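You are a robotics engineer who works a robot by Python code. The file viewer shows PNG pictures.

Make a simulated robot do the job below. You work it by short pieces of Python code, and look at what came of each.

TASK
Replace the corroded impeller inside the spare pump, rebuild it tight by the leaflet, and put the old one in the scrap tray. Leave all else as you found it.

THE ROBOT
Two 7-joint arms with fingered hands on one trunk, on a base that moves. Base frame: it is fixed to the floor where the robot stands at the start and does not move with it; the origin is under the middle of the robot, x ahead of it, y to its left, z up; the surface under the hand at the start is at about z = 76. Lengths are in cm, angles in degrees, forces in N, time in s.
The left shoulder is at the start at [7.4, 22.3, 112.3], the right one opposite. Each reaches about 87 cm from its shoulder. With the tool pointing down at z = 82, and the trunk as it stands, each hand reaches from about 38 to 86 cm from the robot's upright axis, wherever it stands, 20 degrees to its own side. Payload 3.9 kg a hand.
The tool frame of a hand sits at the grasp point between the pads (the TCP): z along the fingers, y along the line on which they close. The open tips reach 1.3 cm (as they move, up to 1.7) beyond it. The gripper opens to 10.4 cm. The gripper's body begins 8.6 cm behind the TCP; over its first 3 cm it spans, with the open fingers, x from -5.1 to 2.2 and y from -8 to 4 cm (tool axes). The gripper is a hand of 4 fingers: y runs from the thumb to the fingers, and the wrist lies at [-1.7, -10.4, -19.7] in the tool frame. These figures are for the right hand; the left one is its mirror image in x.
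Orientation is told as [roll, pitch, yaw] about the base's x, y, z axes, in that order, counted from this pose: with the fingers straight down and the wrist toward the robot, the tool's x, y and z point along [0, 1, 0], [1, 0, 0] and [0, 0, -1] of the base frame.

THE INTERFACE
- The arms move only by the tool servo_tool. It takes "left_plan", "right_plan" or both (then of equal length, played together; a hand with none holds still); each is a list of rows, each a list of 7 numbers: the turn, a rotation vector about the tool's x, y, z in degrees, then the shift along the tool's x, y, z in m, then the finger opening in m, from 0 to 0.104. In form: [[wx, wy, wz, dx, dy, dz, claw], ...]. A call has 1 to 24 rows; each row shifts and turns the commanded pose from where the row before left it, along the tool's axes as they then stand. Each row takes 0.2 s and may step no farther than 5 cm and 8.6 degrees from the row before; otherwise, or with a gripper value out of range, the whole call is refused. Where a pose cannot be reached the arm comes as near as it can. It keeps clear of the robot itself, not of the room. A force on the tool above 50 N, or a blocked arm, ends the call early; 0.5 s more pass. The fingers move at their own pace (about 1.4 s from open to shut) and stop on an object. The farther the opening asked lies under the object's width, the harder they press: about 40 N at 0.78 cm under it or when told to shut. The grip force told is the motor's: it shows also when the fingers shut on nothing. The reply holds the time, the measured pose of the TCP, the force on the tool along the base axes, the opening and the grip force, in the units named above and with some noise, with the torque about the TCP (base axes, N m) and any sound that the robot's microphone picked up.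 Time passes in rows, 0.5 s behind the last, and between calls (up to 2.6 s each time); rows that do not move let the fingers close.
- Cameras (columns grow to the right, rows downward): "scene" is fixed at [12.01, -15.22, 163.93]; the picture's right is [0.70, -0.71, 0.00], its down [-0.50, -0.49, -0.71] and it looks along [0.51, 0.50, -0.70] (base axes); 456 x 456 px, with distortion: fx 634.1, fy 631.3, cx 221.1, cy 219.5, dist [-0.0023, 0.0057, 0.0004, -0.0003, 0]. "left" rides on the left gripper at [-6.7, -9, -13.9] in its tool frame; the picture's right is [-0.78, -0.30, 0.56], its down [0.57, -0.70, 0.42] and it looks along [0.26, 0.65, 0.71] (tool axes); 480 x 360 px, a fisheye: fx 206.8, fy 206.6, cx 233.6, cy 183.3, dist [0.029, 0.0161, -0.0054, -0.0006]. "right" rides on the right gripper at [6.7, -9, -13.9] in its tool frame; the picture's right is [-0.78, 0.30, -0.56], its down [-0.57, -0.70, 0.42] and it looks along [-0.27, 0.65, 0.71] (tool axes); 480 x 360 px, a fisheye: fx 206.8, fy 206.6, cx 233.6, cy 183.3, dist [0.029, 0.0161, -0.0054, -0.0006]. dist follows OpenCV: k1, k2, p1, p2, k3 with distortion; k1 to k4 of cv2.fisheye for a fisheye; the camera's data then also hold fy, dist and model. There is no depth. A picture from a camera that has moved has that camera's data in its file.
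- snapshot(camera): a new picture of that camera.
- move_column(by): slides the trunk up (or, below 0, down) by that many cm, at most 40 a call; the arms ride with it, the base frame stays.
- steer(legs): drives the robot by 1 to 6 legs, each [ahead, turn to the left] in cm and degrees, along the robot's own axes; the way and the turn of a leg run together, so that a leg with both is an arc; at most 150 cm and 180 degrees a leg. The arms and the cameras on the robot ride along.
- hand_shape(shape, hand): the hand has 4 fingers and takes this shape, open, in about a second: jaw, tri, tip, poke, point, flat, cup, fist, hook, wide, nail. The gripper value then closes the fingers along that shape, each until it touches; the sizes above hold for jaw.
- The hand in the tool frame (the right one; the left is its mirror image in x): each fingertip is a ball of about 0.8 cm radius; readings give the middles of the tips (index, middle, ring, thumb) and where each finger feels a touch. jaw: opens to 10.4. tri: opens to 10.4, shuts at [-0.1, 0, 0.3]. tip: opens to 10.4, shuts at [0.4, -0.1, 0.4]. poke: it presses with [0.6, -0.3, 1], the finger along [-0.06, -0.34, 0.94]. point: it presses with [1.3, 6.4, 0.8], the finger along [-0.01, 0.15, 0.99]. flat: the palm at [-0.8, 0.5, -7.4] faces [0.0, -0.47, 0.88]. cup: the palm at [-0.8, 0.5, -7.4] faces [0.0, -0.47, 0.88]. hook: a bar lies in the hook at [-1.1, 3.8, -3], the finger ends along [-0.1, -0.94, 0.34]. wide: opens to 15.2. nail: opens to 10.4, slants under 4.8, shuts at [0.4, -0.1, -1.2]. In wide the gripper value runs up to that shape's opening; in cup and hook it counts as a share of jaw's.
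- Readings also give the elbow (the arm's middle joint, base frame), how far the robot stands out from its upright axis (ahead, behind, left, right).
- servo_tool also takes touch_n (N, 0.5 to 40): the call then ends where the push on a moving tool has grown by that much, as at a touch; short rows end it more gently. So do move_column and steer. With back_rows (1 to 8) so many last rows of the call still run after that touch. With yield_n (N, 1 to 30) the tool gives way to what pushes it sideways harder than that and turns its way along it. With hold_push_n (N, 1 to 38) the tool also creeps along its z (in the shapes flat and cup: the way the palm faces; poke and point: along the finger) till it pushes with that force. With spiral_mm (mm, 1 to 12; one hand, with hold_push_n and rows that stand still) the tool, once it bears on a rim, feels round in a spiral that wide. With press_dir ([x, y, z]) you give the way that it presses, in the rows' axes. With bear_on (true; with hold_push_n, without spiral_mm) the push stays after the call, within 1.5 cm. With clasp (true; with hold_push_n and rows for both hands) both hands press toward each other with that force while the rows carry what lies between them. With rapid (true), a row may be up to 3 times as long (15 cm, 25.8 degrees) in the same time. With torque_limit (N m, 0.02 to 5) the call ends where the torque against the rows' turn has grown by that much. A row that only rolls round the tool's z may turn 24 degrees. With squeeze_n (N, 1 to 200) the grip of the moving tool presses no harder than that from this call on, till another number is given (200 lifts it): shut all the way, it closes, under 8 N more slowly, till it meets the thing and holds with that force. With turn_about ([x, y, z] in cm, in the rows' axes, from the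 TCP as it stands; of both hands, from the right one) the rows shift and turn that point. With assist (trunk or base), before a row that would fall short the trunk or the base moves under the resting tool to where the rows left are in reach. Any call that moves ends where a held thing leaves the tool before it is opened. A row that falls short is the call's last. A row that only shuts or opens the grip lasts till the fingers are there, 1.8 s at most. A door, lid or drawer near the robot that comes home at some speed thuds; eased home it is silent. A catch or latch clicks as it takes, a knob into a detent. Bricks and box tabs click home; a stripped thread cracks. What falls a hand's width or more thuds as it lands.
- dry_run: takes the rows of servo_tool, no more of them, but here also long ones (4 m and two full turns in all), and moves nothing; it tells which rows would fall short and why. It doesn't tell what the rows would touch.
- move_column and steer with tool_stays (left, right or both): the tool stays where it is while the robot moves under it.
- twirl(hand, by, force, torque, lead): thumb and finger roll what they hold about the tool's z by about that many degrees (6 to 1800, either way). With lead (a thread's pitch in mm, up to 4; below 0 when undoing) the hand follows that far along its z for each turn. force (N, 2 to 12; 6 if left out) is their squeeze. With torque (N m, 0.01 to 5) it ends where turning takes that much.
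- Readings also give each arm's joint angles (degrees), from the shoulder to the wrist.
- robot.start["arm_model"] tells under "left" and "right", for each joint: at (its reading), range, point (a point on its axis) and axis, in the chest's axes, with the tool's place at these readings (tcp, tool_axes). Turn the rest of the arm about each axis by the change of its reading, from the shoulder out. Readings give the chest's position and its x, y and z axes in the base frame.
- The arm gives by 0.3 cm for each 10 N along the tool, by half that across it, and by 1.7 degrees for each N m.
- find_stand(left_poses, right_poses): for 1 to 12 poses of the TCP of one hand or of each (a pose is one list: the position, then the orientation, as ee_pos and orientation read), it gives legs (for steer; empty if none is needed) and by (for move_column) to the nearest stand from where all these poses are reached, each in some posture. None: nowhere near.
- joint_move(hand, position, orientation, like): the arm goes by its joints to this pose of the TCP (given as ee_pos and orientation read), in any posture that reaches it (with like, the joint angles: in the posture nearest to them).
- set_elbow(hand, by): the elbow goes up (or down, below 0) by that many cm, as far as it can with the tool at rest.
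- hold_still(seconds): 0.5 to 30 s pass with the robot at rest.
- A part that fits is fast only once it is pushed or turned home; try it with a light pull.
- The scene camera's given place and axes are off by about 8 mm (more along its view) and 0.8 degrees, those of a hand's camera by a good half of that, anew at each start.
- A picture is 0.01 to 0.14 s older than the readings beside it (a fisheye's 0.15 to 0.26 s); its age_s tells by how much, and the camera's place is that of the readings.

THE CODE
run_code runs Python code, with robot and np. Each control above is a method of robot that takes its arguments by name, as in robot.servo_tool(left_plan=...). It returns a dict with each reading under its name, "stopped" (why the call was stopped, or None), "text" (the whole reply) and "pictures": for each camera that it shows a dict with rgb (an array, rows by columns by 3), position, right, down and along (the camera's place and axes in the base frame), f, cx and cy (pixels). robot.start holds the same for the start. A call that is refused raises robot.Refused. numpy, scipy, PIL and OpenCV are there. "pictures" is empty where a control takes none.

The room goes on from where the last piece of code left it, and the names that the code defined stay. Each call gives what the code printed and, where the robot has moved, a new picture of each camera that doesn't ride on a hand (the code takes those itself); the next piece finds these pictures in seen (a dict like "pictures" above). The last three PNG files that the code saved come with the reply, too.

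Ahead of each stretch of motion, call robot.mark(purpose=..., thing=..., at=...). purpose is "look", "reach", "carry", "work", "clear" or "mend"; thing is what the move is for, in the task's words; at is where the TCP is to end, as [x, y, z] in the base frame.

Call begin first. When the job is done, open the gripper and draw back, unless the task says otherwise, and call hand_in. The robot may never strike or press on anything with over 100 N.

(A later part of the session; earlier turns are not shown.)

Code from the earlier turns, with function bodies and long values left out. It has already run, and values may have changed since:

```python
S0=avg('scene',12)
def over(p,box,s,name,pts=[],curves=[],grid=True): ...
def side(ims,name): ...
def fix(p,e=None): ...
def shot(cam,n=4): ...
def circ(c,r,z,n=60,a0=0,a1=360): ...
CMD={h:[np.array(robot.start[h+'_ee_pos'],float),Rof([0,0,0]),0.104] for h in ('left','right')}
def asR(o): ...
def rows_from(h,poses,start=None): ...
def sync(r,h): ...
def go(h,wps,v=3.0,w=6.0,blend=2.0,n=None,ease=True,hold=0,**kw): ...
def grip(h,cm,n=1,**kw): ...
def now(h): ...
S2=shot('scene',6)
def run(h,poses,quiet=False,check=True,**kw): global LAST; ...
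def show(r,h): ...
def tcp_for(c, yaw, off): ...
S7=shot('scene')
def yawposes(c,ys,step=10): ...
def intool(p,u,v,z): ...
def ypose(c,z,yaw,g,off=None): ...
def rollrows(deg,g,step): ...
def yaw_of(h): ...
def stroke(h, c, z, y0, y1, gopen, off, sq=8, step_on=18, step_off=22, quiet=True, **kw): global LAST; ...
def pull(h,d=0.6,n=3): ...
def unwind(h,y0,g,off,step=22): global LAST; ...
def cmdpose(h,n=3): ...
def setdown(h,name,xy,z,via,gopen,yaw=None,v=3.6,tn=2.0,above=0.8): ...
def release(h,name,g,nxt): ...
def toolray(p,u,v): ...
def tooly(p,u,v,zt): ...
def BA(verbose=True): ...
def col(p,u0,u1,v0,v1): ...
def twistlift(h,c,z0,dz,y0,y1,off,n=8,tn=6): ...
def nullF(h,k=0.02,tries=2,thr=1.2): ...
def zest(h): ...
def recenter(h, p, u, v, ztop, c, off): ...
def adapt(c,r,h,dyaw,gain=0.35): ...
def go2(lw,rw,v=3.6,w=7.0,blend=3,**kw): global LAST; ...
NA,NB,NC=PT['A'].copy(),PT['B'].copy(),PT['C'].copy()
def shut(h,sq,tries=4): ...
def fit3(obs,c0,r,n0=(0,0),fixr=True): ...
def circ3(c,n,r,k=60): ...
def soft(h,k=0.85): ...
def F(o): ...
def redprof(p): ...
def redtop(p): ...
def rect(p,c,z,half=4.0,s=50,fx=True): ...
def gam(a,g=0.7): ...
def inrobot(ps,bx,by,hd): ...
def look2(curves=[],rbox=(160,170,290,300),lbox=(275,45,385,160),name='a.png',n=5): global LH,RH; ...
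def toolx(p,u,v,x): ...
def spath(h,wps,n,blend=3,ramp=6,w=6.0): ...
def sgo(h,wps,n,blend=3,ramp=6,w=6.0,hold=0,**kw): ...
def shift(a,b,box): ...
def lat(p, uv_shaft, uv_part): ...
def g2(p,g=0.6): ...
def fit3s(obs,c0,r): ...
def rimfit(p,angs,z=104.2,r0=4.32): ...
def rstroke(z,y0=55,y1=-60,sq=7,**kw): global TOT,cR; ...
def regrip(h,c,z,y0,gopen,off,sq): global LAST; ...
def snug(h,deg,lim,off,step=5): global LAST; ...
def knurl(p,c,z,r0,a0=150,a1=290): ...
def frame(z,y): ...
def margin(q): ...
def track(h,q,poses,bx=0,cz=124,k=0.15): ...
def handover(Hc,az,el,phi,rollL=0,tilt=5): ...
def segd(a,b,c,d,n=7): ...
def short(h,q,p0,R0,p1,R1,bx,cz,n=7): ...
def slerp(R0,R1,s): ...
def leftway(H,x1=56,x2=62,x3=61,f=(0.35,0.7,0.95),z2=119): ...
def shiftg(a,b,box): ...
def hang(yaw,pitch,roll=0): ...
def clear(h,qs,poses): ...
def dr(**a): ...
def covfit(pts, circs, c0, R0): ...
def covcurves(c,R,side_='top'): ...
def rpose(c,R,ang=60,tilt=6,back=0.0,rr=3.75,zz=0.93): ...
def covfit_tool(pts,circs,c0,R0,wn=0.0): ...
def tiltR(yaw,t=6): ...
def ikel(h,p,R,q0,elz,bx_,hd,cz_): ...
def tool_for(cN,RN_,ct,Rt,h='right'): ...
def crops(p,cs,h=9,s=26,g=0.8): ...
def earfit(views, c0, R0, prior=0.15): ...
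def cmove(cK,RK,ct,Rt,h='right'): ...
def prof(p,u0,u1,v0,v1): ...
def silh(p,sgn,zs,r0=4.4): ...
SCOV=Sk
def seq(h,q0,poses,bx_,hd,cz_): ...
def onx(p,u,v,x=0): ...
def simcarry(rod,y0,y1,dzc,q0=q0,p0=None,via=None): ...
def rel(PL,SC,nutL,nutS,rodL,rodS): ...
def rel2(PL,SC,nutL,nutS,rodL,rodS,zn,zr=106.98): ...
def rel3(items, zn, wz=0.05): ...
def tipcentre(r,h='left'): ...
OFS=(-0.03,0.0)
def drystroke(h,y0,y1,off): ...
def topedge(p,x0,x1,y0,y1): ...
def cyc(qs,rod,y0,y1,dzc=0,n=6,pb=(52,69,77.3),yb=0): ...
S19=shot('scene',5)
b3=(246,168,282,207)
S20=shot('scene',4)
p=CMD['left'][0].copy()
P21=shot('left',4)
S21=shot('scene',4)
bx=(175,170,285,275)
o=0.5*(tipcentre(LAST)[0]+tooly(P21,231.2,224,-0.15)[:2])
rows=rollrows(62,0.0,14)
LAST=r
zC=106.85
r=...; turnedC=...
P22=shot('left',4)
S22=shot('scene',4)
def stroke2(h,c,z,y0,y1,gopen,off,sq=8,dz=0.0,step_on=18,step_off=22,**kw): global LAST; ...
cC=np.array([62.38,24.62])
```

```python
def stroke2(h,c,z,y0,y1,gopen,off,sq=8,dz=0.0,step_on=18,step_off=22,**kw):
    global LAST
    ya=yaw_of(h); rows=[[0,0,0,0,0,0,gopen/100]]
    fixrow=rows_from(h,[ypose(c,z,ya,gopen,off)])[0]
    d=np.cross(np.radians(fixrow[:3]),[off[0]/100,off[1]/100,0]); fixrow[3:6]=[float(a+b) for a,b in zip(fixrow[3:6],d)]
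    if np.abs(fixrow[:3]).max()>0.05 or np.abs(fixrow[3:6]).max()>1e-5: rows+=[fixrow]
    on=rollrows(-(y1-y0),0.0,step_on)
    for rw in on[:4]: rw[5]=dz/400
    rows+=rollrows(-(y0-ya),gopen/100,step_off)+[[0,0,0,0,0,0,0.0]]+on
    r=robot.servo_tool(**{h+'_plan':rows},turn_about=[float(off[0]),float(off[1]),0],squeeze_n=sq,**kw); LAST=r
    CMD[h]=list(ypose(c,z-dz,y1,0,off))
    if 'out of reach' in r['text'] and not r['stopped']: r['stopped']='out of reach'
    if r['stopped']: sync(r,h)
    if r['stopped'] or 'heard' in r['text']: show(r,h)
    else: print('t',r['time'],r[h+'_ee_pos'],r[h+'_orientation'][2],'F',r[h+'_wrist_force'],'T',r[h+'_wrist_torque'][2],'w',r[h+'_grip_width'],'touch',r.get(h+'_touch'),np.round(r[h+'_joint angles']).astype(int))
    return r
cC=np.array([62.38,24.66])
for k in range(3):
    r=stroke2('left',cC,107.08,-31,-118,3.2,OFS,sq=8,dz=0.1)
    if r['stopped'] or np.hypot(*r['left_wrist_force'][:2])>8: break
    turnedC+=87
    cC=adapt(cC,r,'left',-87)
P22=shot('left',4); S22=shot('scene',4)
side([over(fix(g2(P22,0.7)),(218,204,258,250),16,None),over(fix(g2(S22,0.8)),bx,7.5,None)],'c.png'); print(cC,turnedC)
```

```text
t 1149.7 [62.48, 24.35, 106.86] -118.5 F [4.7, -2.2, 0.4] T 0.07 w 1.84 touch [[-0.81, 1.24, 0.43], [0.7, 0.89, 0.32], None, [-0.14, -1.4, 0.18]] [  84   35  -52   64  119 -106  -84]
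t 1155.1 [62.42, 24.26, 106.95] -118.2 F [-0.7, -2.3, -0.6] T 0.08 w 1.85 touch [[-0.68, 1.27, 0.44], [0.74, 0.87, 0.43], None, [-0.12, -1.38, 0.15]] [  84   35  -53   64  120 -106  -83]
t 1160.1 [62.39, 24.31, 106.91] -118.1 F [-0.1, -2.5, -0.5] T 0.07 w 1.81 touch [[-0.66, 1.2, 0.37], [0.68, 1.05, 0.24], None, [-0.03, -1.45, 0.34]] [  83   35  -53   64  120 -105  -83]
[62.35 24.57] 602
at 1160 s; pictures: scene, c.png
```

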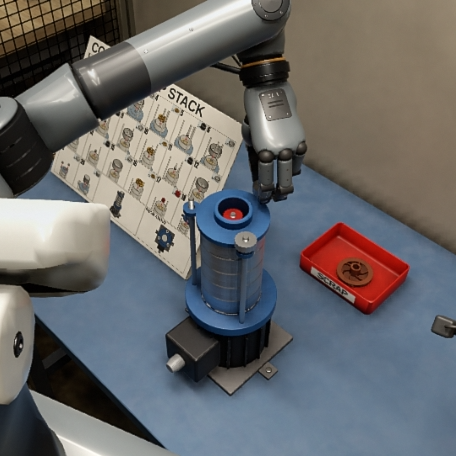

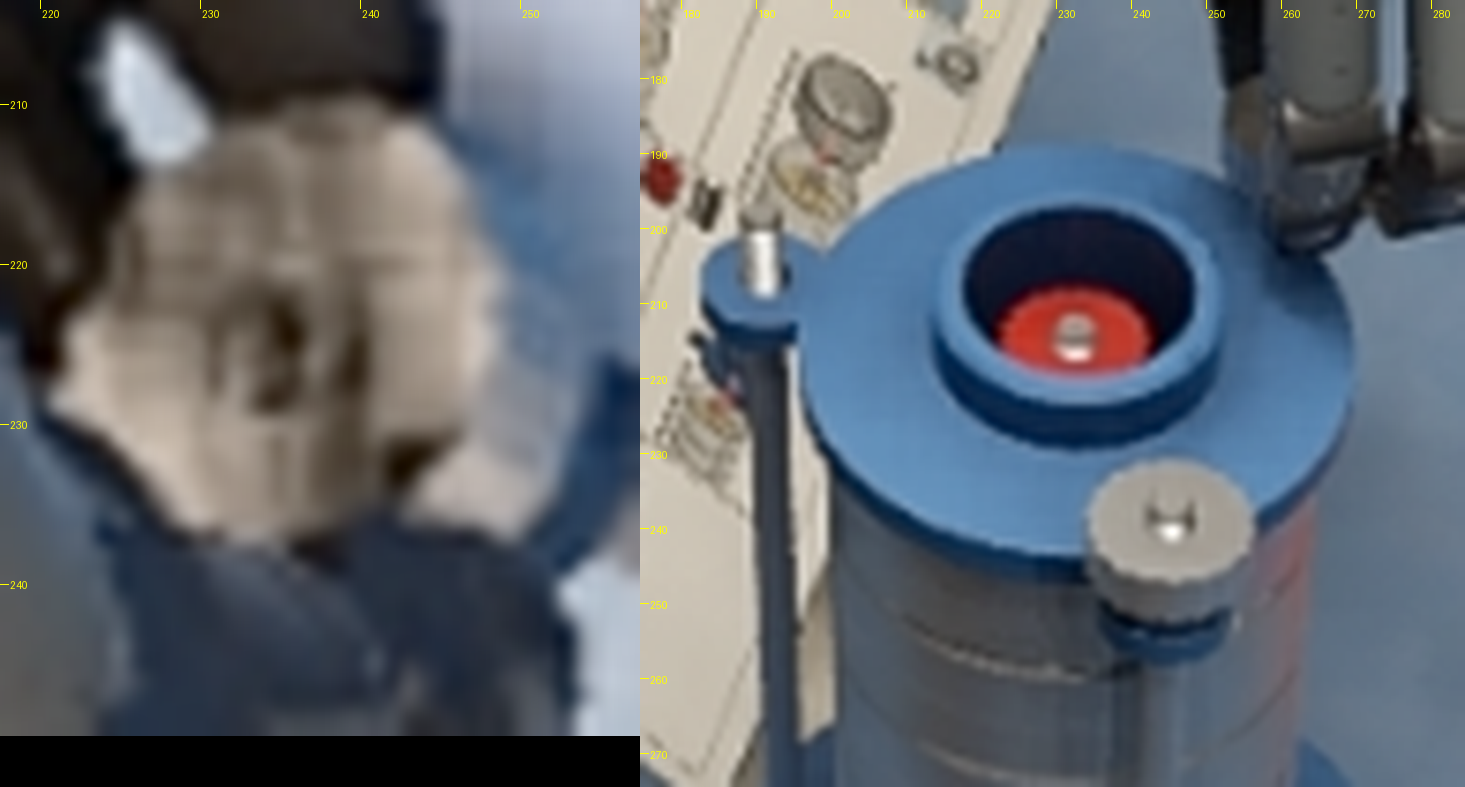

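```python
def faredge(p):  # far edge of the cover in the scene picture
    a=p['rgb'][184:195,229:237].astype(float); g=(a[...,2]-a[...,0]).mean(1)
    lo,hi=g[:2].mean(),g[-2:].mean(); f=np.clip((g-lo)/(hi-lo),0,1); return round(184+(1-f).sum()-0.5,2)
print([faredge(s) for s in (S2,S19,S21,S22)])
zC=106.98
for k in range(7):
    r=stroke2('left',cC,zC,-31,-120,3.2,OFS,sq=10)
    turnedC+=89; s=shot('scene',3); print('    turned',turnedC,'far edge',faredge(s))
    if r['stopped'] or np.hypot(*r['left_wrist_force'][:2])>8 or r['left_wrist_torque'][2]>0.105: break
    cC=adapt(cC,r,'left',-89); zC-=0.03
P22=shot('left',4); S22=shot('scene',4)
side([over(fix(g2(P22,0.7)),(218,204,258,250),16,None),over(fix(g2(S22,0.8)),bx,7.5,None)],'c.png'); print(cC,turnedC,zC)
```

```text
[np.float64(190.52), np.float64(186.55), np.float64(188.97), np.float64(188.89)]
t 1165.5 [62.29, 24.36, 106.91] -119.9 F [-0.5, 0.5, 0.7] T 0.06 w 1.85 touch [[-0.54, 1.26, 0.36], [0.81, 1.01, 0.4], None, [-0.1, -1.44, 0.38]] [  85   35  -54   63  121 -106  -85]
    turned 691 far edge 189.07
t 1171.0 [62.28, 24.39, 106.89] -119.9 F [0.6, 1.4, -1.5] T 0.08 w 1.91 touch [[-0.49, 1.32, 0.33], [0.82, 1.06, 0.27], None, [-0.11, -1.22, 0.33]] [  85   35  -55   63  121 -106  -85]
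    turned 780 far edge 189.26
t 1176.0 [62.36, 24.41, 107.04] -119.9 F [-0.6, 1.5, 0.6] T 0.05 w 2.06 touch [[-0.48, 1.33, 0.42], [0.78, 0.94, 0.29], None, [-0.03, -1.34, 0.15]] [  85   35  -55   63  121 -106  -86]
    turned 869 far edge 189.35
t 1181.0 [62.34, 24.42, 106.78] -119.9 F [-1.9, 0.5, 0.2] T 0.07 w 1.89 touch [[-0.62, 1.22, 0.35], [0.79, 0.9, 0.27], None, [0.03, -1.41, 0.21]] [  86   35  -56   62  122 -105  -86]
    turned 958 far edge 189.42
t 1185.9 [62.39, 24.35, 107.0] -120.2 F [2.4, -2.1, 0.9] T 0.04 w 1.63 touch [[-0.6, 1.15, 0.41], [0.71, 0.93, 0.42], None, [0.05, -1.5, 0.3]] [  86   35  -57   62  123 -105  -86]
    turned 1047 far edge 189.53
t 1191.0 [62.34, 24.33, 106.81] -120.4 F [-0.3, -3.3, 0.2] T 0.06 w 1.78 touch [[-0.56, 1.17, 0.3], [0.8, 0.91, 0.38], None, [0.05, -1.42, 0.27]] [  87   36  -59   63  124 -104  -87]
    turned 1136 far edge 189.66
t 1196.3 [62.23, 24.35, 106.73] -120.2 F [-1.5, 0.8, 0.3] T 0.06 w 1.91 touch [[-0.63, 1.16, 0.4], [0.81, 0.91, 0.35], None, [-0.12, -1.44, 0.29]] [  87   36  -60   62  125 -104  -87]
    turned 1225 far edge 190.01
[62.33 24.58] 1225 106.77
at 1196 s; pictures: scene, c.png
```

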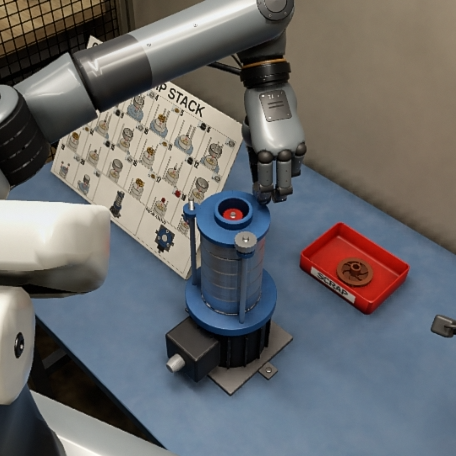

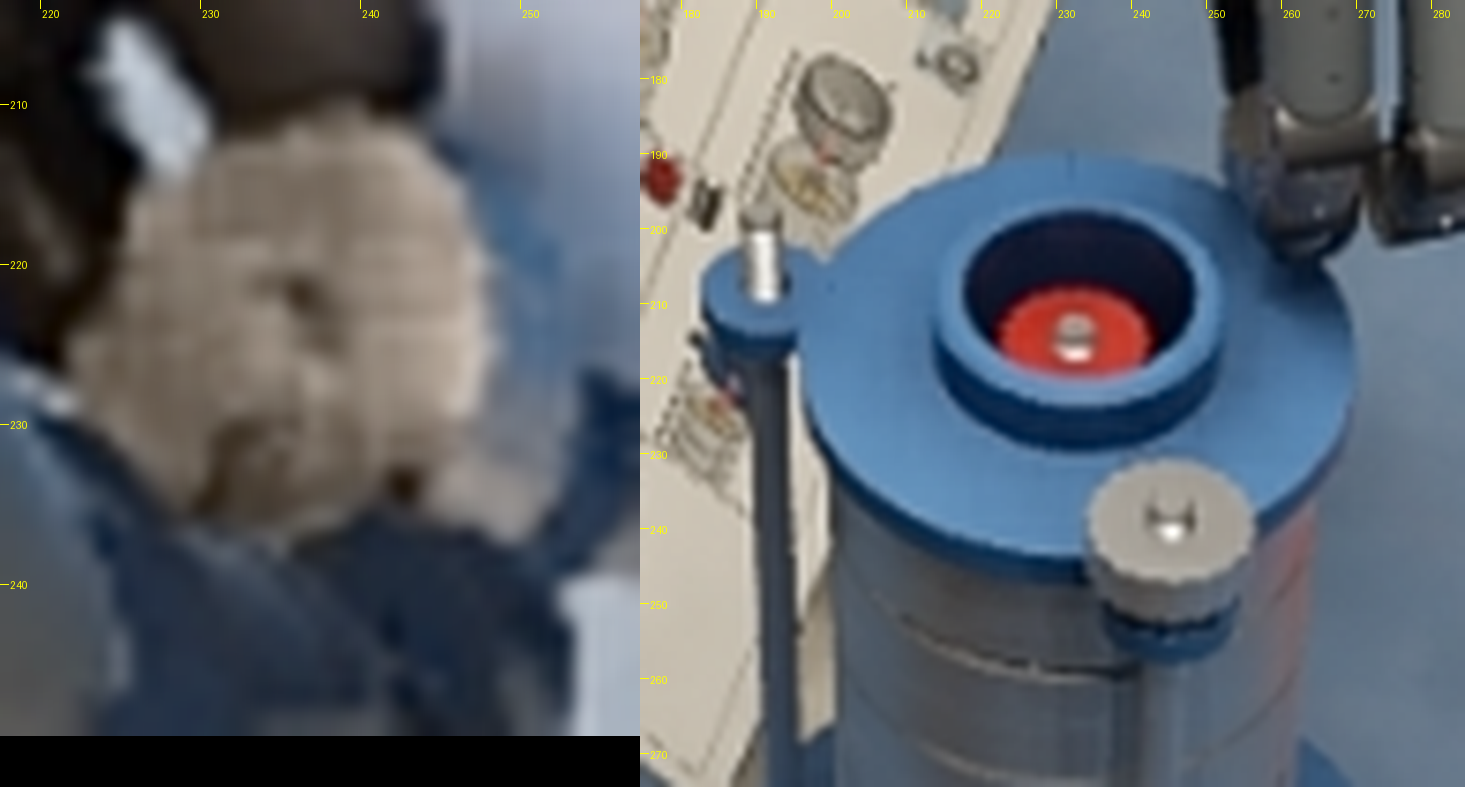

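```python
for k in range(8):
    r=stroke2('left',cC,zC,-31,-120,3.2,OFS,sq=11)
    turnedC+=89; s=shot('scene',3); print('    turned',turnedC,'far edge',faredge(s))
    if r['stopped'] or np.hypot(*r['left_wrist_force'][:2])>8 or r['left_wrist_torque'][2]>0.095: break
    cC=adapt(cC,r,'left',-89); zC=max(106.55,zC-0.04)
P22=shot('left',4); S22=shot('scene',4)
side([over(fix(g2(P22,0.7)),(218,204,258,250),16,None),over(fix(g2(S22,0.8)),bx,7.5,None)],'c.png'); print(cC,turnedC,zC)
```

```text
t 1202.0 [62.15, 24.36, 106.72] -119.7 F [-1.8, -0.3, 1.9] T 0.01 w 2.06 touch [[-0.72, 1.21, 0.36], [0.81, 1.1, 0.38], None, [-0.14, -1.33, 0.24]] [  86   36  -59   63  124 -104  -87]
    turned 1314 far edge 190.16
t 1206.9 [62.29, 24.43, 106.66] -119.6 F [0.3, -1.9, 0.5] T 0.04 w 1.69 touch [[-0.58, 1.12, 0.47], [0.66, 0.98, 0.46], None, [0.12, -1.47, 0.31]] [  87   36  -60   63  125 -103  -87]
    turned 1403 far edge 190.27
t 1211.7 [62.33, 24.45, 106.67] -119.9 F [-2.1, -0.2, 0.3] T 0.04 w 1.92 touch [[-0.65, 1.2, 0.34], [0.68, 0.97, 0.35], None, [0.03, -1.37, 0.24]] [  88   36  -61   63  126 -103  -88]
    turned 1492 far edge 190.35
t 1217.0 [62.27, 24.48, 106.61] -119.9 F [0.4, -2.1, -0.1] T 0.09 w 2.16 touch [[-0.49, 1.23, 0.26], [0.8, 1.02, 0.3], None, [0.08, -1.4, 0.28]] [  88   37  -62   63  127 -103  -88]
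    turned 1581 far edge 190.47
t 1221.9 [62.32, 24.46, 106.43] -119.6 F [2.4, 1.1, 0.1] T 0.09 w 1.79 touch [[-0.65, 1.27, 0.35], [0.87, 0.94, 0.25], None, [-0.05, -1.33, 0.18]] [  89   37  -64   63  128 -102  -88]
    turned 1670 far edge 190.5
t 1226.5 [62.42, 24.11, 106.69] -119.7 F [4.1, -3.5, -0.4] T 0.06 w 0.71 touch [[-0.8, 1.15, 0.5], [0.66, 0.87, 0.76], None, [-0.01, -1.42, 0.34]] [  90   37  -64   62  128 -102  -88]
    turned 1759 far edge 190.71
t 1232.4 [62.63, 24.3, 106.66] -120.0 F [3.8, 0.3, 0.3] T 0.03 w 1.18 touch [[-0.8, 1.27, 0.46], [0.83, 0.74, 0.55], None, [0.0, -1.29, 0.25]] [  90   36  -64   62  128 -102  -89]
    turned 1848 far edge 190.71
t 1238.3 [62.43, 24.34, 106.57] -119.9 F [3.0, 0.4, -0.6] T 0.05 w 1.39 touch [[-0.82, 1.22, 0.44], [0.78, 0.67, 0.3], None, [0.04, -1.46, 0.2]] [  89   37  -63   63  128 -102  -88]
    turned 1937 far edge 190.74
[62.36 24.44] 1937 106.55
at 1238 s; pictures: scene, c.png
```

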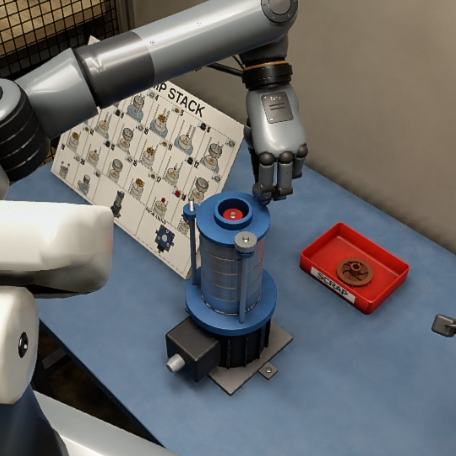

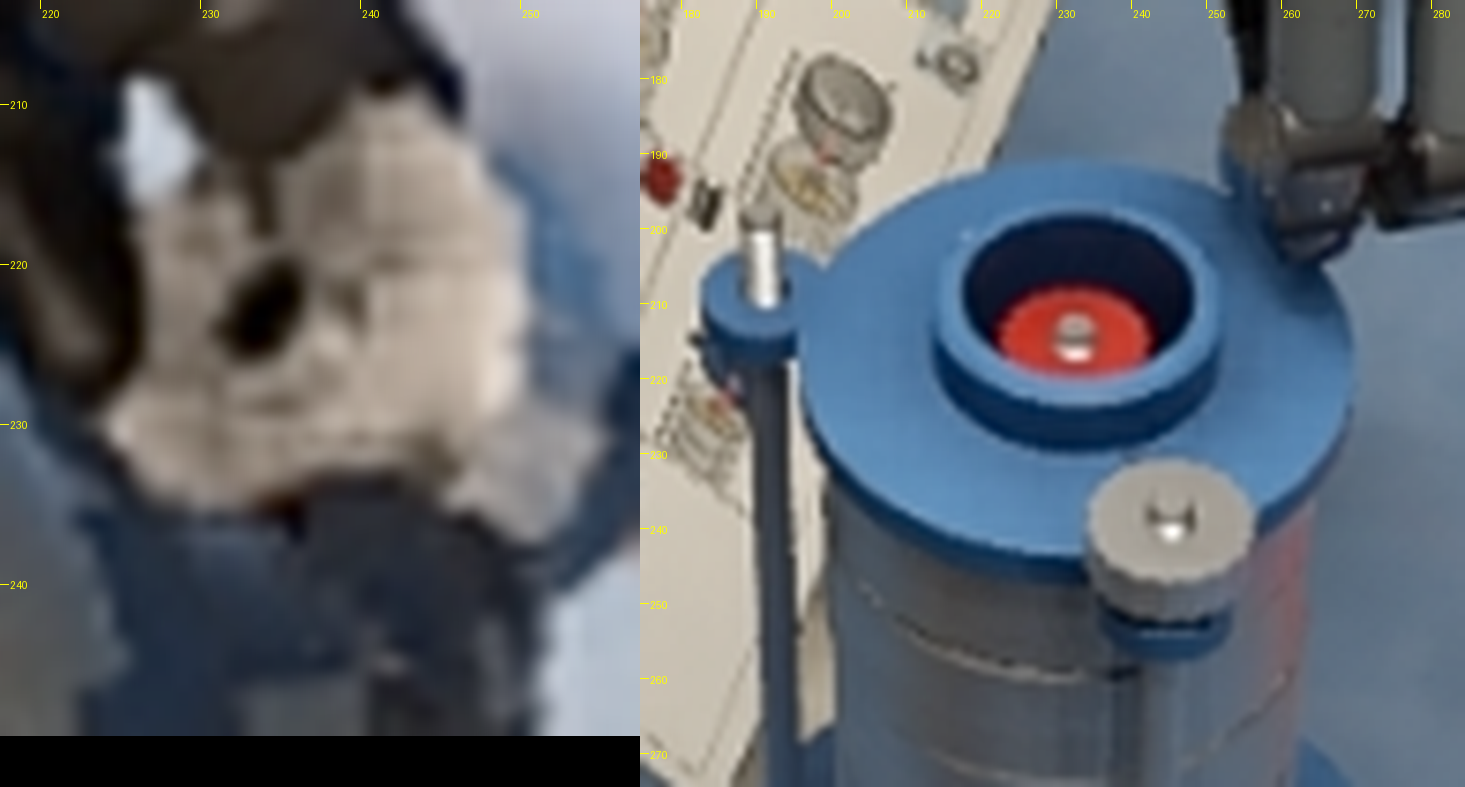

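```python
cC=np.array([62.36,24.64])
r=regrip('left',cC,106.42,-35,3.3,OFS,25)
print(tipcentre(r))
P23=shot('left',4); S23=shot('scene',4)
side([over(fix(g2(P23,0.7)),(218,204,258,250),16,None),over(fix(g2(S23,0.7)),b3,16,None),over(fix(g2(S2,0.7)),(246,168,276,207),14,None)],'c.png')
```

```text
left t 1243.4 stop: None pos [63.46, 25.2, 106.28] ori [0.3, -0.8, -34.4] F [19.8, 5.9, 1.4] T [-0.32, 0.22, 0.03] w 0.0 gf 24.8 | cmd [ 62.38  24.66 106.42] | settled [ 63.59  25.12 106.39] | q [ 95  67 -84 110  99 -46   9]
   > left_mean force: [13.84, 11.35, 2.22]
   > left_touch: [[-0.76, 0.44, 0.51], -, -, [0.19, 0.11, -0.27]]
(array([-0.52, -0.92]), np.float64(1.6243414866135575))
at 1243 s; pictures: scene, c.png
```

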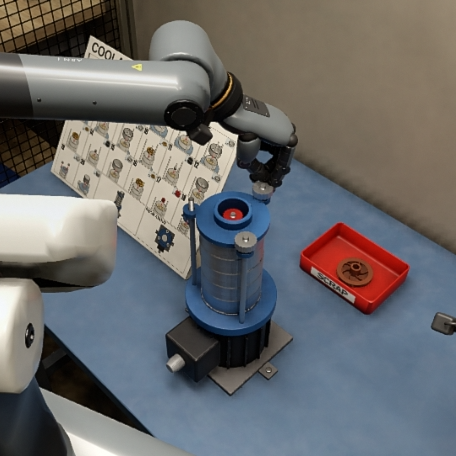

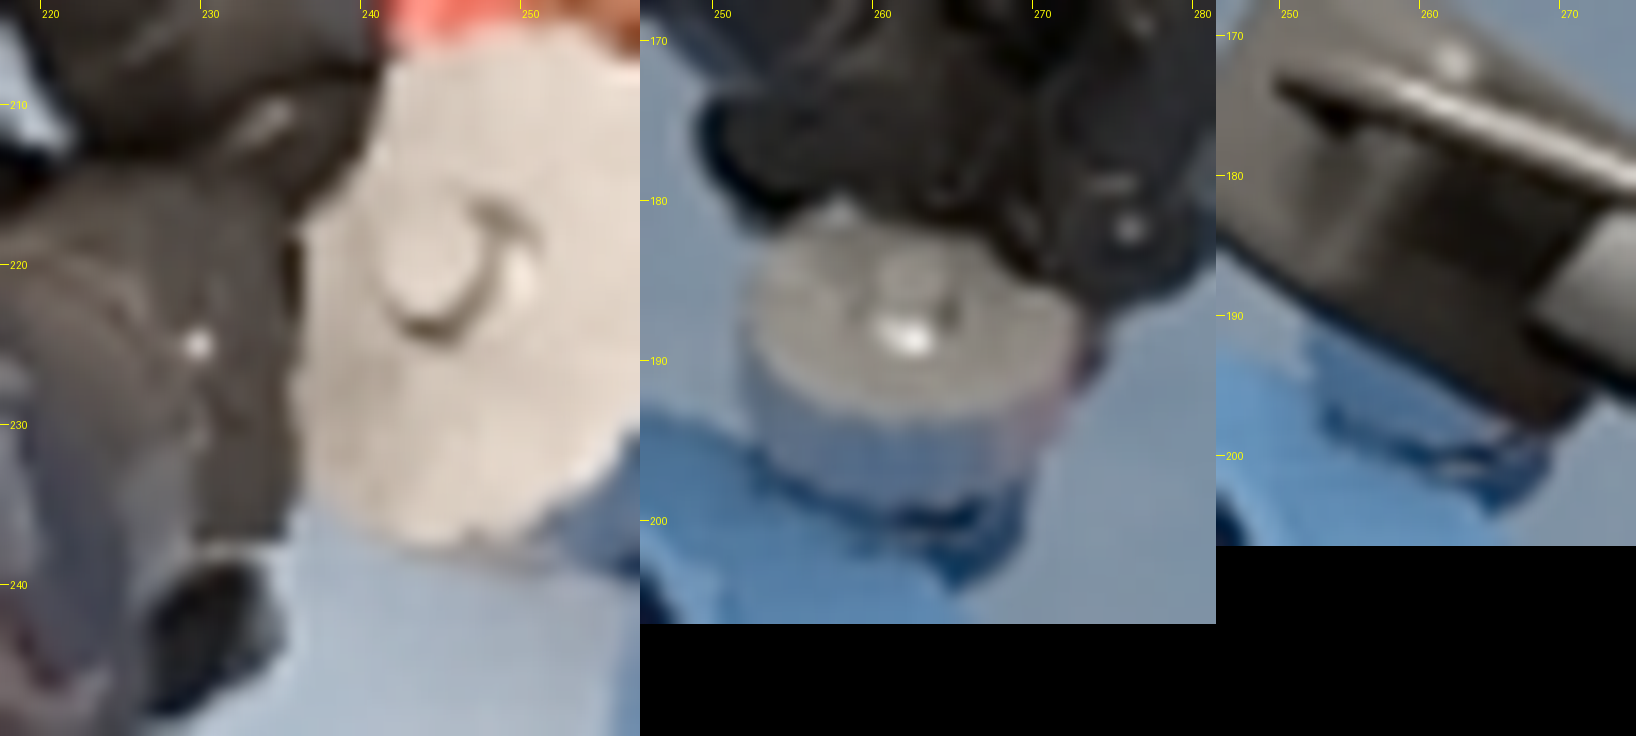

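```python
robot.mark(purpose='mend',thing='thumb nut',at=[62.29,24.58,106.45])
p=CMD['left'][0].copy()
r=go('left',[(p+[1.3,0.6,0.1],-35,0),(p+[1.3,0.6,2.2],-38,0)],v=0.7,blend=0.3)
soft('left')
t=tcp_for(NC,-45,OFS)
r=go('left',[([t[0],t[1],108.6],-45,3.4)],n=3,hold=2)
P24=shot('left',4); S24=shot('scene',4)
side([over(fix(g2(P24,0.7)),(215,195,275,265),12,None,curves=[circ(NC,1.38,106.6)]),over(fix(g2(S24,0.8)),bx,7.5,None)],'c.png')
```

```text
left t 1244.8 stop: stopped in row 5 (left hand): the held thing left the tool; the commanded pose is now the measured one pos [63.87, 24.72, 106.6] ori [-0.2, -0.5, -35.0] F [8.0, -2.0, 0.6] T [-0.03, -0.04, 0.04] w 0.0 gf 24.8 | cmd [ 63.87  24.72 106.6 ] | settled [ 64.    24.61 106.5 ] | q [ 95  65 -83 108 100 -47   8]
   > left_touch: [[-0.68, 0.22, 0.23], -, -, -]
   > stopped in row 5 (left hand): the held thing left the tool; the commanded pose is now the measured one
left t 1246.2 stop: None pos [61.93, 24.78, 108.54] ori [0.1, 0.1, -44.8] F [0.5, 0.2, -0.7] T [-0.01, -0.02, 0.03] w 3.29 gf 0.0 | cmd [ 62.31  24.6  108.6 ] | settled [ 61.94  24.82 108.49] | q [ 94  66 -77 106 110 -53  -7]
   > left_mean force: [0.01, 0.5, 0.01]
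at 1246 s; pictures: scene, c.png
```

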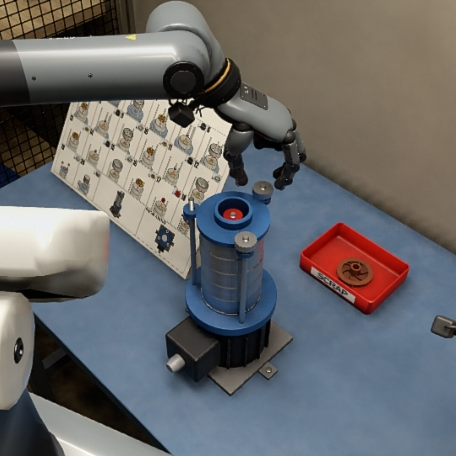

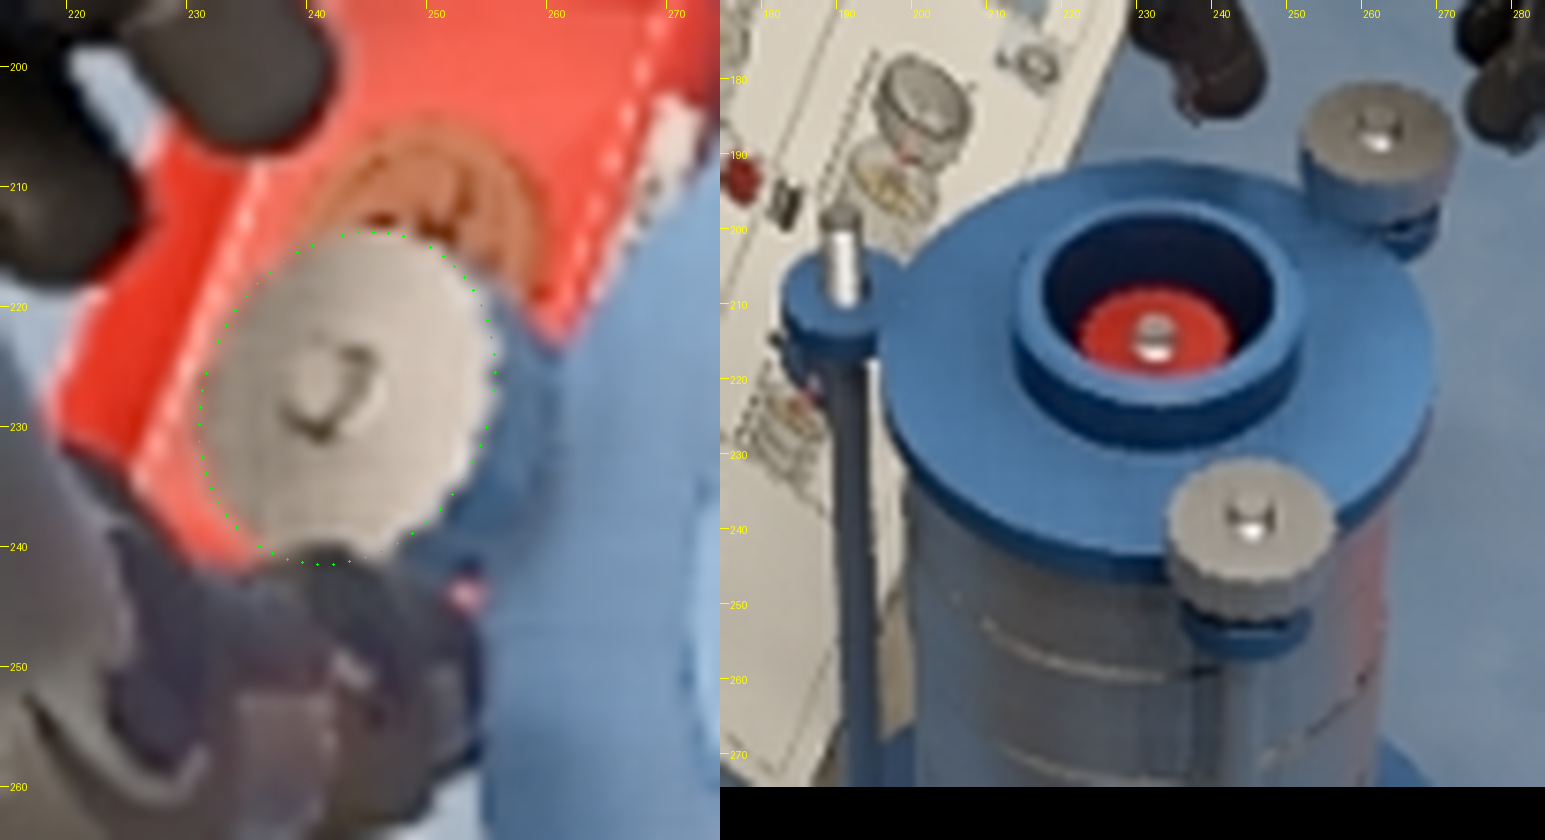

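```python
soft('left'); CMD['left'][1]=asR(-45)
recenter('left',P24,243.4,227.5,106.6,NC,OFS)
t=tcp_for(NC,-45,OFS)
r=go('left',[([t[0],t[1],108.0],-45,3.4),([t[0],t[1],106.35],-45,3.4)],v=0.35,blend=0.1,ease=False,touch_n=2.5)
P25=shot('left',4)
over(fix(g2(P25,0.7)),(205,195,265,260),12,'c.png',curves=[circ(NC,1.38,106.6)]); print(r['left_fingertips'])
```

```text
in tool [0.05 0.41 1.92] tcp by sight [61.97 24.83] cmd [ 61.99  24.77 108.53] read [61.93, 24.78, 108.54]
left t 1247.9 stop: None pos [62.35, 24.55, 106.41] ori [0.1, 0.2, -44.8] F [-0.7, 0.2, 1.0] T [0.01, 0.03, -0.02] w 3.31 gf 0.1 | cmd [ 62.31  24.6  106.35] | settled [ 62.3   24.61 106.47] | q [ 92  65 -78 106 108 -51  -6]
[[-0.88, 2.45, 0.43], [1.06, 2.37, 0.37], [2.99, -0.67, -5.43], [0.0, -2.57, 0.29]]
at 1248 s; pictures: scene, c.png
```

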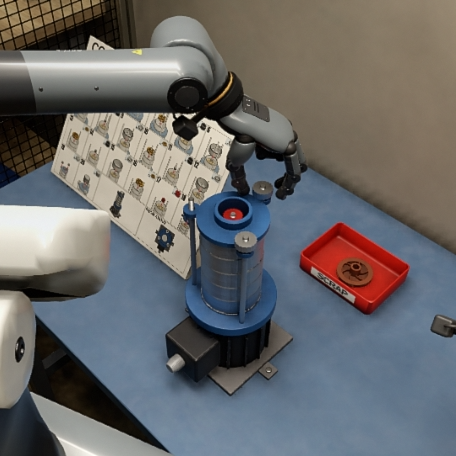

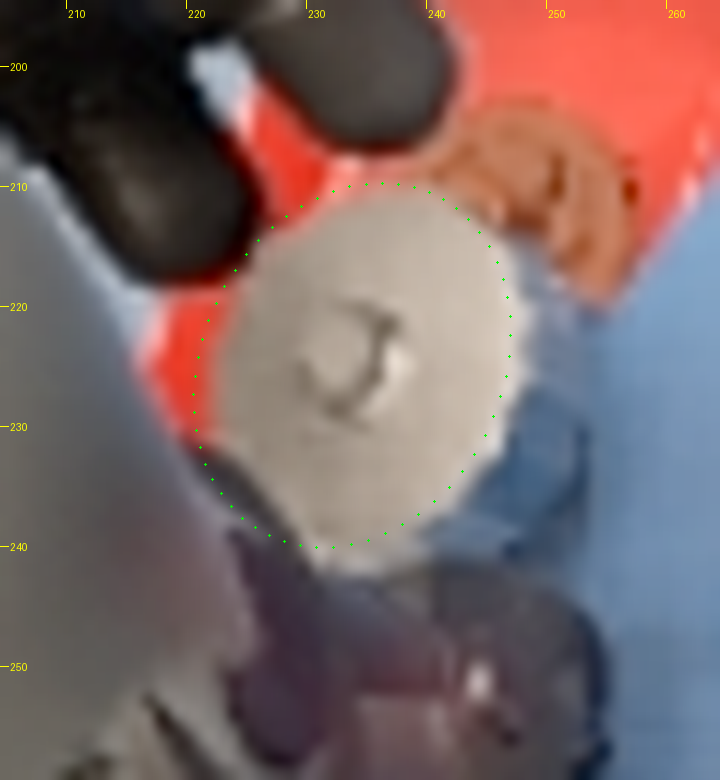

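```python
p=CMD['left'][0].copy()
r=go('left',[(p+[-0.07,-0.03,-0.14],-45,3.4)],v=0.07,ease=False,touch_n=2.5)
robot.mark(purpose='work',thing='thumb nut',at=[62.29,24.58,106.35])
r=grip('left',0,n=2,squeeze_n=23)
print(r['left_fingertips'],tipcentre(r))
P25=shot('left',4)
over(fix(g2(P25,0.7)),(205,195,265,260),12,'c.png',curves=[circ(NC,1.38,106.6)])
```

```text
left t 1248.8 stop: None pos [62.24, 24.36, 106.4] ori [0.1, 0.3, -44.9] F [-1.2, -0.3, 7.1] T [0.13, 0.16, -0.02] w 3.39 gf 0.2 | cmd [ 62.24  24.57 106.21] | settled [ 62.26  24.37 106.46] | q [ 92  65 -78 107 107 -51  -6]
left t 1250.3 stop: None pos [62.06, 24.29, 106.4] ori [0.1, 0.3, -44.8] F [-2.3, 2.9, 8.9] T [0.07, 0.08, 0.02] w 1.13 gf 23.1 | cmd [ 62.24  24.57 106.21] | settled [ 62.15  24.49 106.53] | q [ 92  65 -78 107 107 -51  -6]
   > left_mean force: [-1.77, 1.4, 7.52]
   > left_touch: [[-0.69, 1.03, 0.33], [0.98, 1.03, 0.31], -, [-0.04, -1.25, 0.31]]
[[-0.78, 1.22, 0.38], [1.04, 1.25, 0.42], [2.94, -0.64, -5.51], [-0.04, -1.58, 0.31]] (array([ 0.15, -0.03]), np.float64(1.559955192881563))
at 1250 s; pictures: scene, c.png
```

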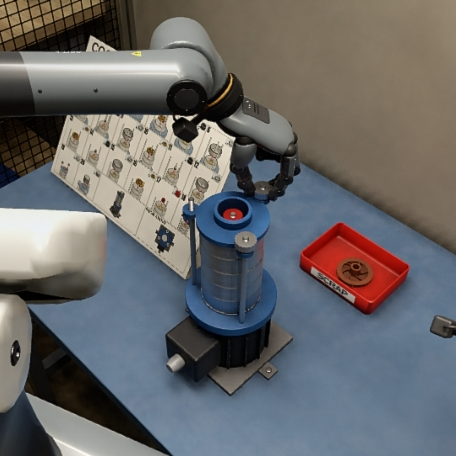

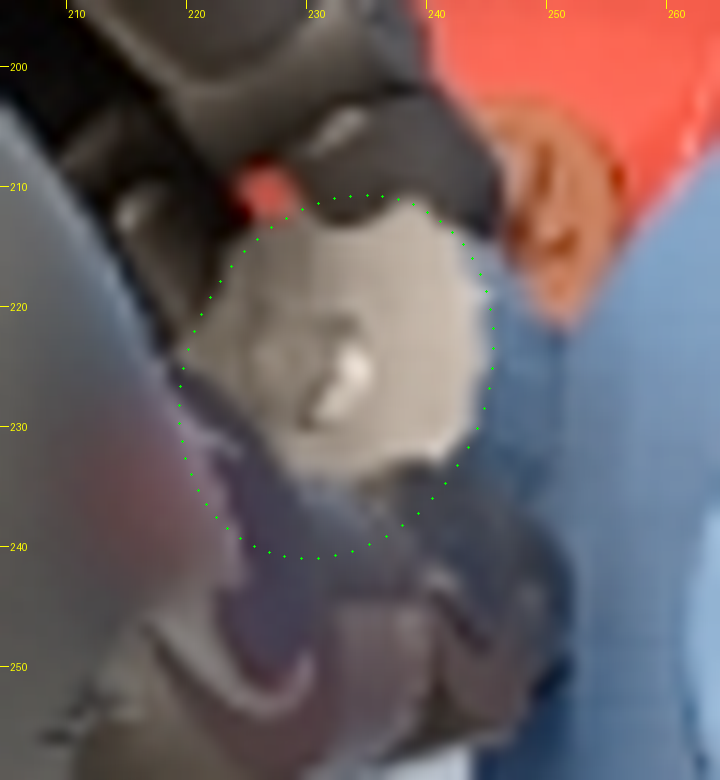

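```python
o=(0.12,-0.03)
c=(CMD['left'][0]+CMD['left'][1]@np.array([*o,0]))[:2]+[-0.06,0.05]
fx=rows_from('left',[ypose(c,106.40,-45,0,o)])
rows=fx+[[0,0,5.0,0,0,0,0.0]]*14
r=robot.servo_tool(left_plan=rows,turn_about=[o[0],o[1],0],torque_limit=0.23,squeeze_n=21); LAST=r
CMD['left']=list(ypose(c,106.4,-115,0,o))
if r['stopped']: sync(r,'left')
show(r,'left'); print(r['left_fingertips'],tipcentre(r))
P26=shot('left',4); S26=shot('scene',4)
side([over(fix(g2(P26,0.7)),(205,195,265,260),12,None),over(fix(g2(S26,0.8)),bx,7.5,None)],'c.png'); print(faredge(S26))
```

```text
left t 1252.6 stop: stopped in row 8 (left hand): the torque grew by the amount asked; the commanded pose is now the measured one pos [62.33, 24.61, 106.48] ori [0.2, 0.0, -74.3] F [2.2, 2.0, 0.3] T [-0.03, 0.02, 0.11] w 0.67 gf 21.0 | cmd [ 62.33  24.61 106.48] | settled [ 62.35  24.59 106.47] | q [ 87  56 -68  90 124 -69 -45]
   > left_touch: [[-0.79, 1.25, 0.49], [0.98, 0.84, 0.24], -, [-0.46, -1.16, 0.3]]
   > stopped in row 8 (left hand): the torque grew by the amount asked; the commanded pose is now the measured one
[[-0.75, 1.37, 0.44], [1.07, 0.9, 0.26], [3.01, -0.47, -6.49], [-0.68, -1.4, 0.32]] (array([-0.13, -0.  ]), np.float64(1.502723999905619))
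190.48
at 1253 s; pictures: scene, c.png
```

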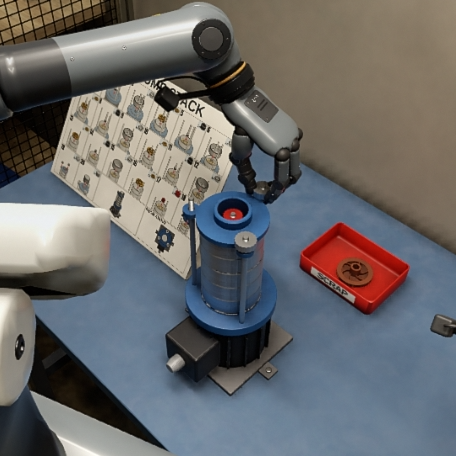

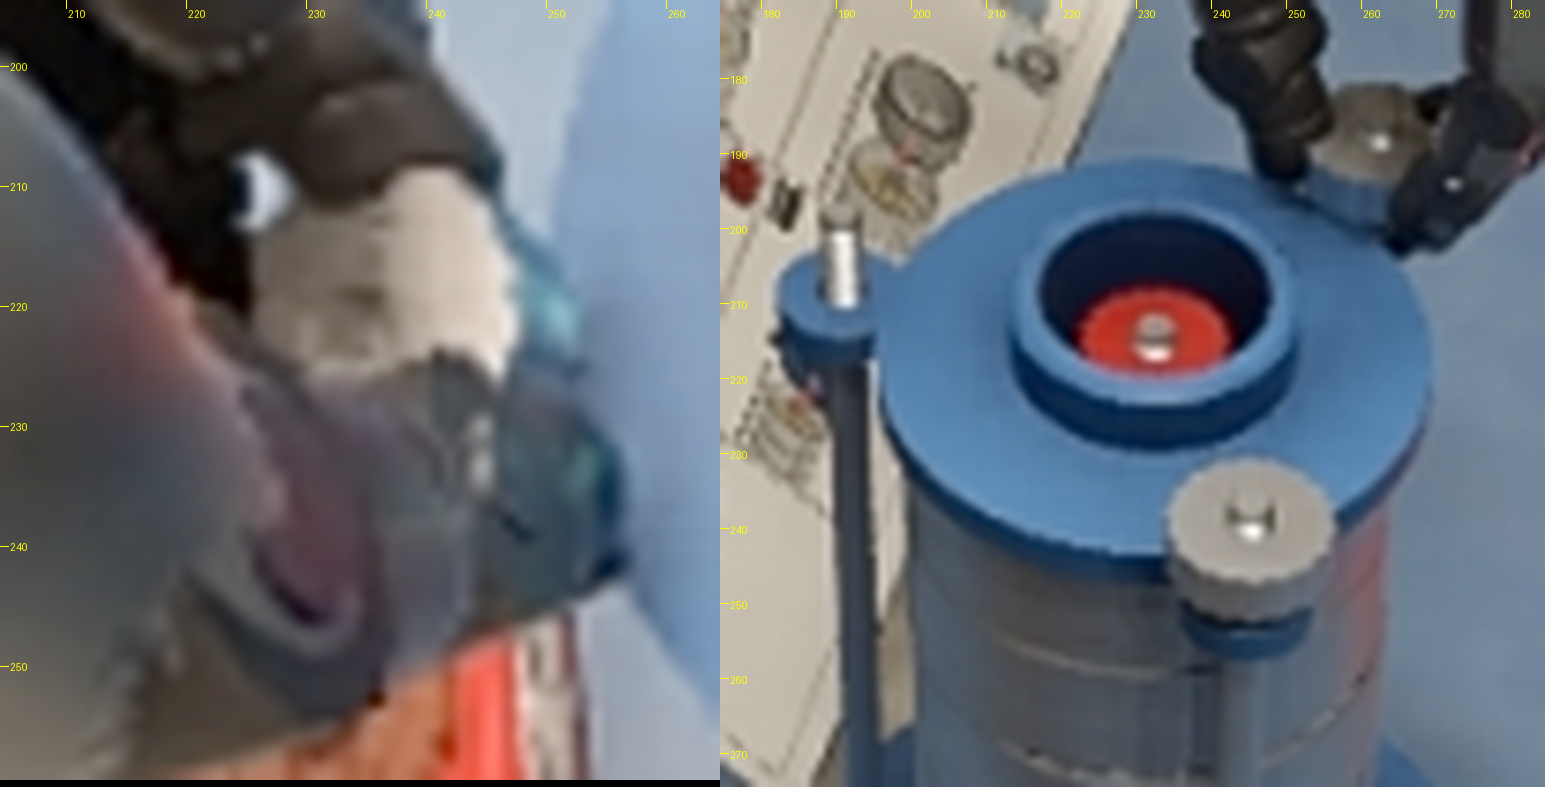

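```python
r=grip('left',3.3,n=1,quiet=True)
CMD['left'][1]=asR(-74.4)
r=run('left',[ypose(NC,106.45,-66,3.3,OFS)]*3)
P27=shot('left',4); S27=shot('scene',4)
side([over(fix(g2(P27,0.7)),(205,195,265,260),12,None,curves=[circ(NC,1.38,106.6)]),over(fix(g2(S27,0.7)),(246,168,282,207),16,None)],'c.png')
```

```text
left t 1255.4 stop: None pos [62.37, 24.52, 106.6] ori [0.1, 0.0, -66.2] F [-0.4, 0.1, 0.1] T [0.01, 0.03, -0.01] w 3.36 gf 0.0 | cmd [ 62.32  24.59 106.45] | settled [ 62.19  24.59 106.55] | q [ 87  59 -70  95 120 -63 -36]
   > left_mean force: [0.17, 0.08, 0.05]
at 1255 s; pictures: scene, c.png
```

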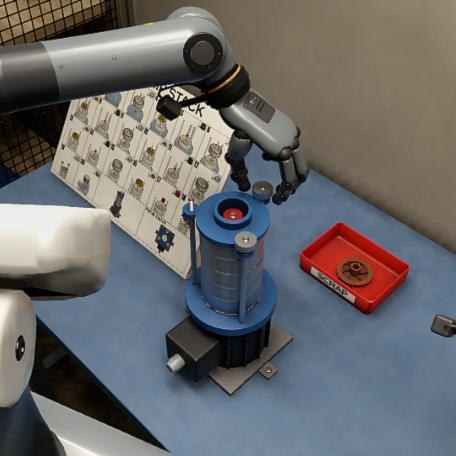

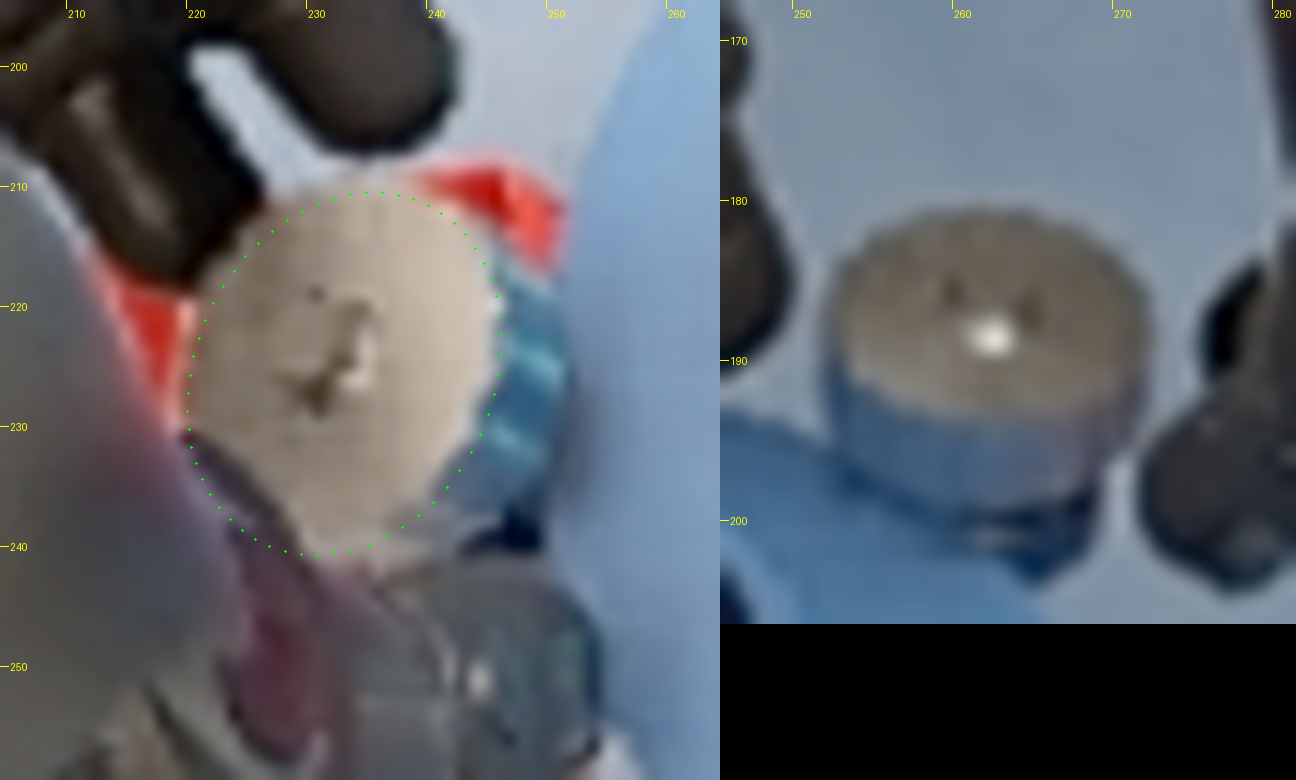

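```python
for nm,s in (('S0',S0),('S7',S7)):
    try: print(nm,shiftg(s,S27,(252,178,275,200)))
    except Exception as e: print(nm,'fail')
p=CMD['left'][0].copy(); c=(p+CMD['left'][1]@np.array([*OFS,0]))[:2]
rows=[[0,0,0,0,0,0.0006,0.033],[0,0,0,0,0,0,0.0]]+[[0,0,4.0,0,0,0,0.0]]*12
r=robot.servo_tool(left_plan=rows,turn_about=[OFS[0],OFS[1],0],torque_limit=0.26,squeeze_n=25); LAST=r
CMD['left']=list(ypose(c,p[2]-0.06,-114,0,OFS))
if r['stopped']: sync(r,'left')
show(r,'left'); print(r['left_fingertips'],tipcentre(r))
P28=shot('left',4); S28=shot('scene',4)
side([over(fix(g2(P28,0.7)),(205,195,265,260),10,None),over(fix(g2(S0,0.7)),(246,168,282,207),13,None),over(fix(g2(S27,0.7)),(246,168,282,207),13,None)],'c.png'); print(faredge(S28))
```

```text
S0 fail
S7 fail
left t 1258.3 stop: stopped in row 9 (left hand): the torque grew by the amount asked; the commanded pose is now the measured one pos [62.62, 24.57, 106.43] ori [0.1, -0.4, -90.8] F [2.5, 0.2, 0.0] T [0.0, -0.01, 0.24] w 1.32 gf 25.5 | cmd [ 62.62  24.57 106.43] | settled [ 62.65  24.62 106.36] | q [ 86  49 -65  79 127 -81 -62]
   > left_touch: [[-0.69, 1.48, 0.39], [0.8, 0.9, 0.18], -, [-0.19, -1.2, 0.27]]
   > stopped in row 9 (left hand): the torque grew by the amount asked; the commanded pose is now the measured one
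[[-0.83, 1.82, 0.44], [1.05, 1.08, 0.16], [3.01, -0.48, -6.4], [-0.15, -1.42, 0.24]] (array([-0.37,  0.22]), np.float64(1.6596578103205029))
190.45
at 1258 s; pictures: scene, c.png
```

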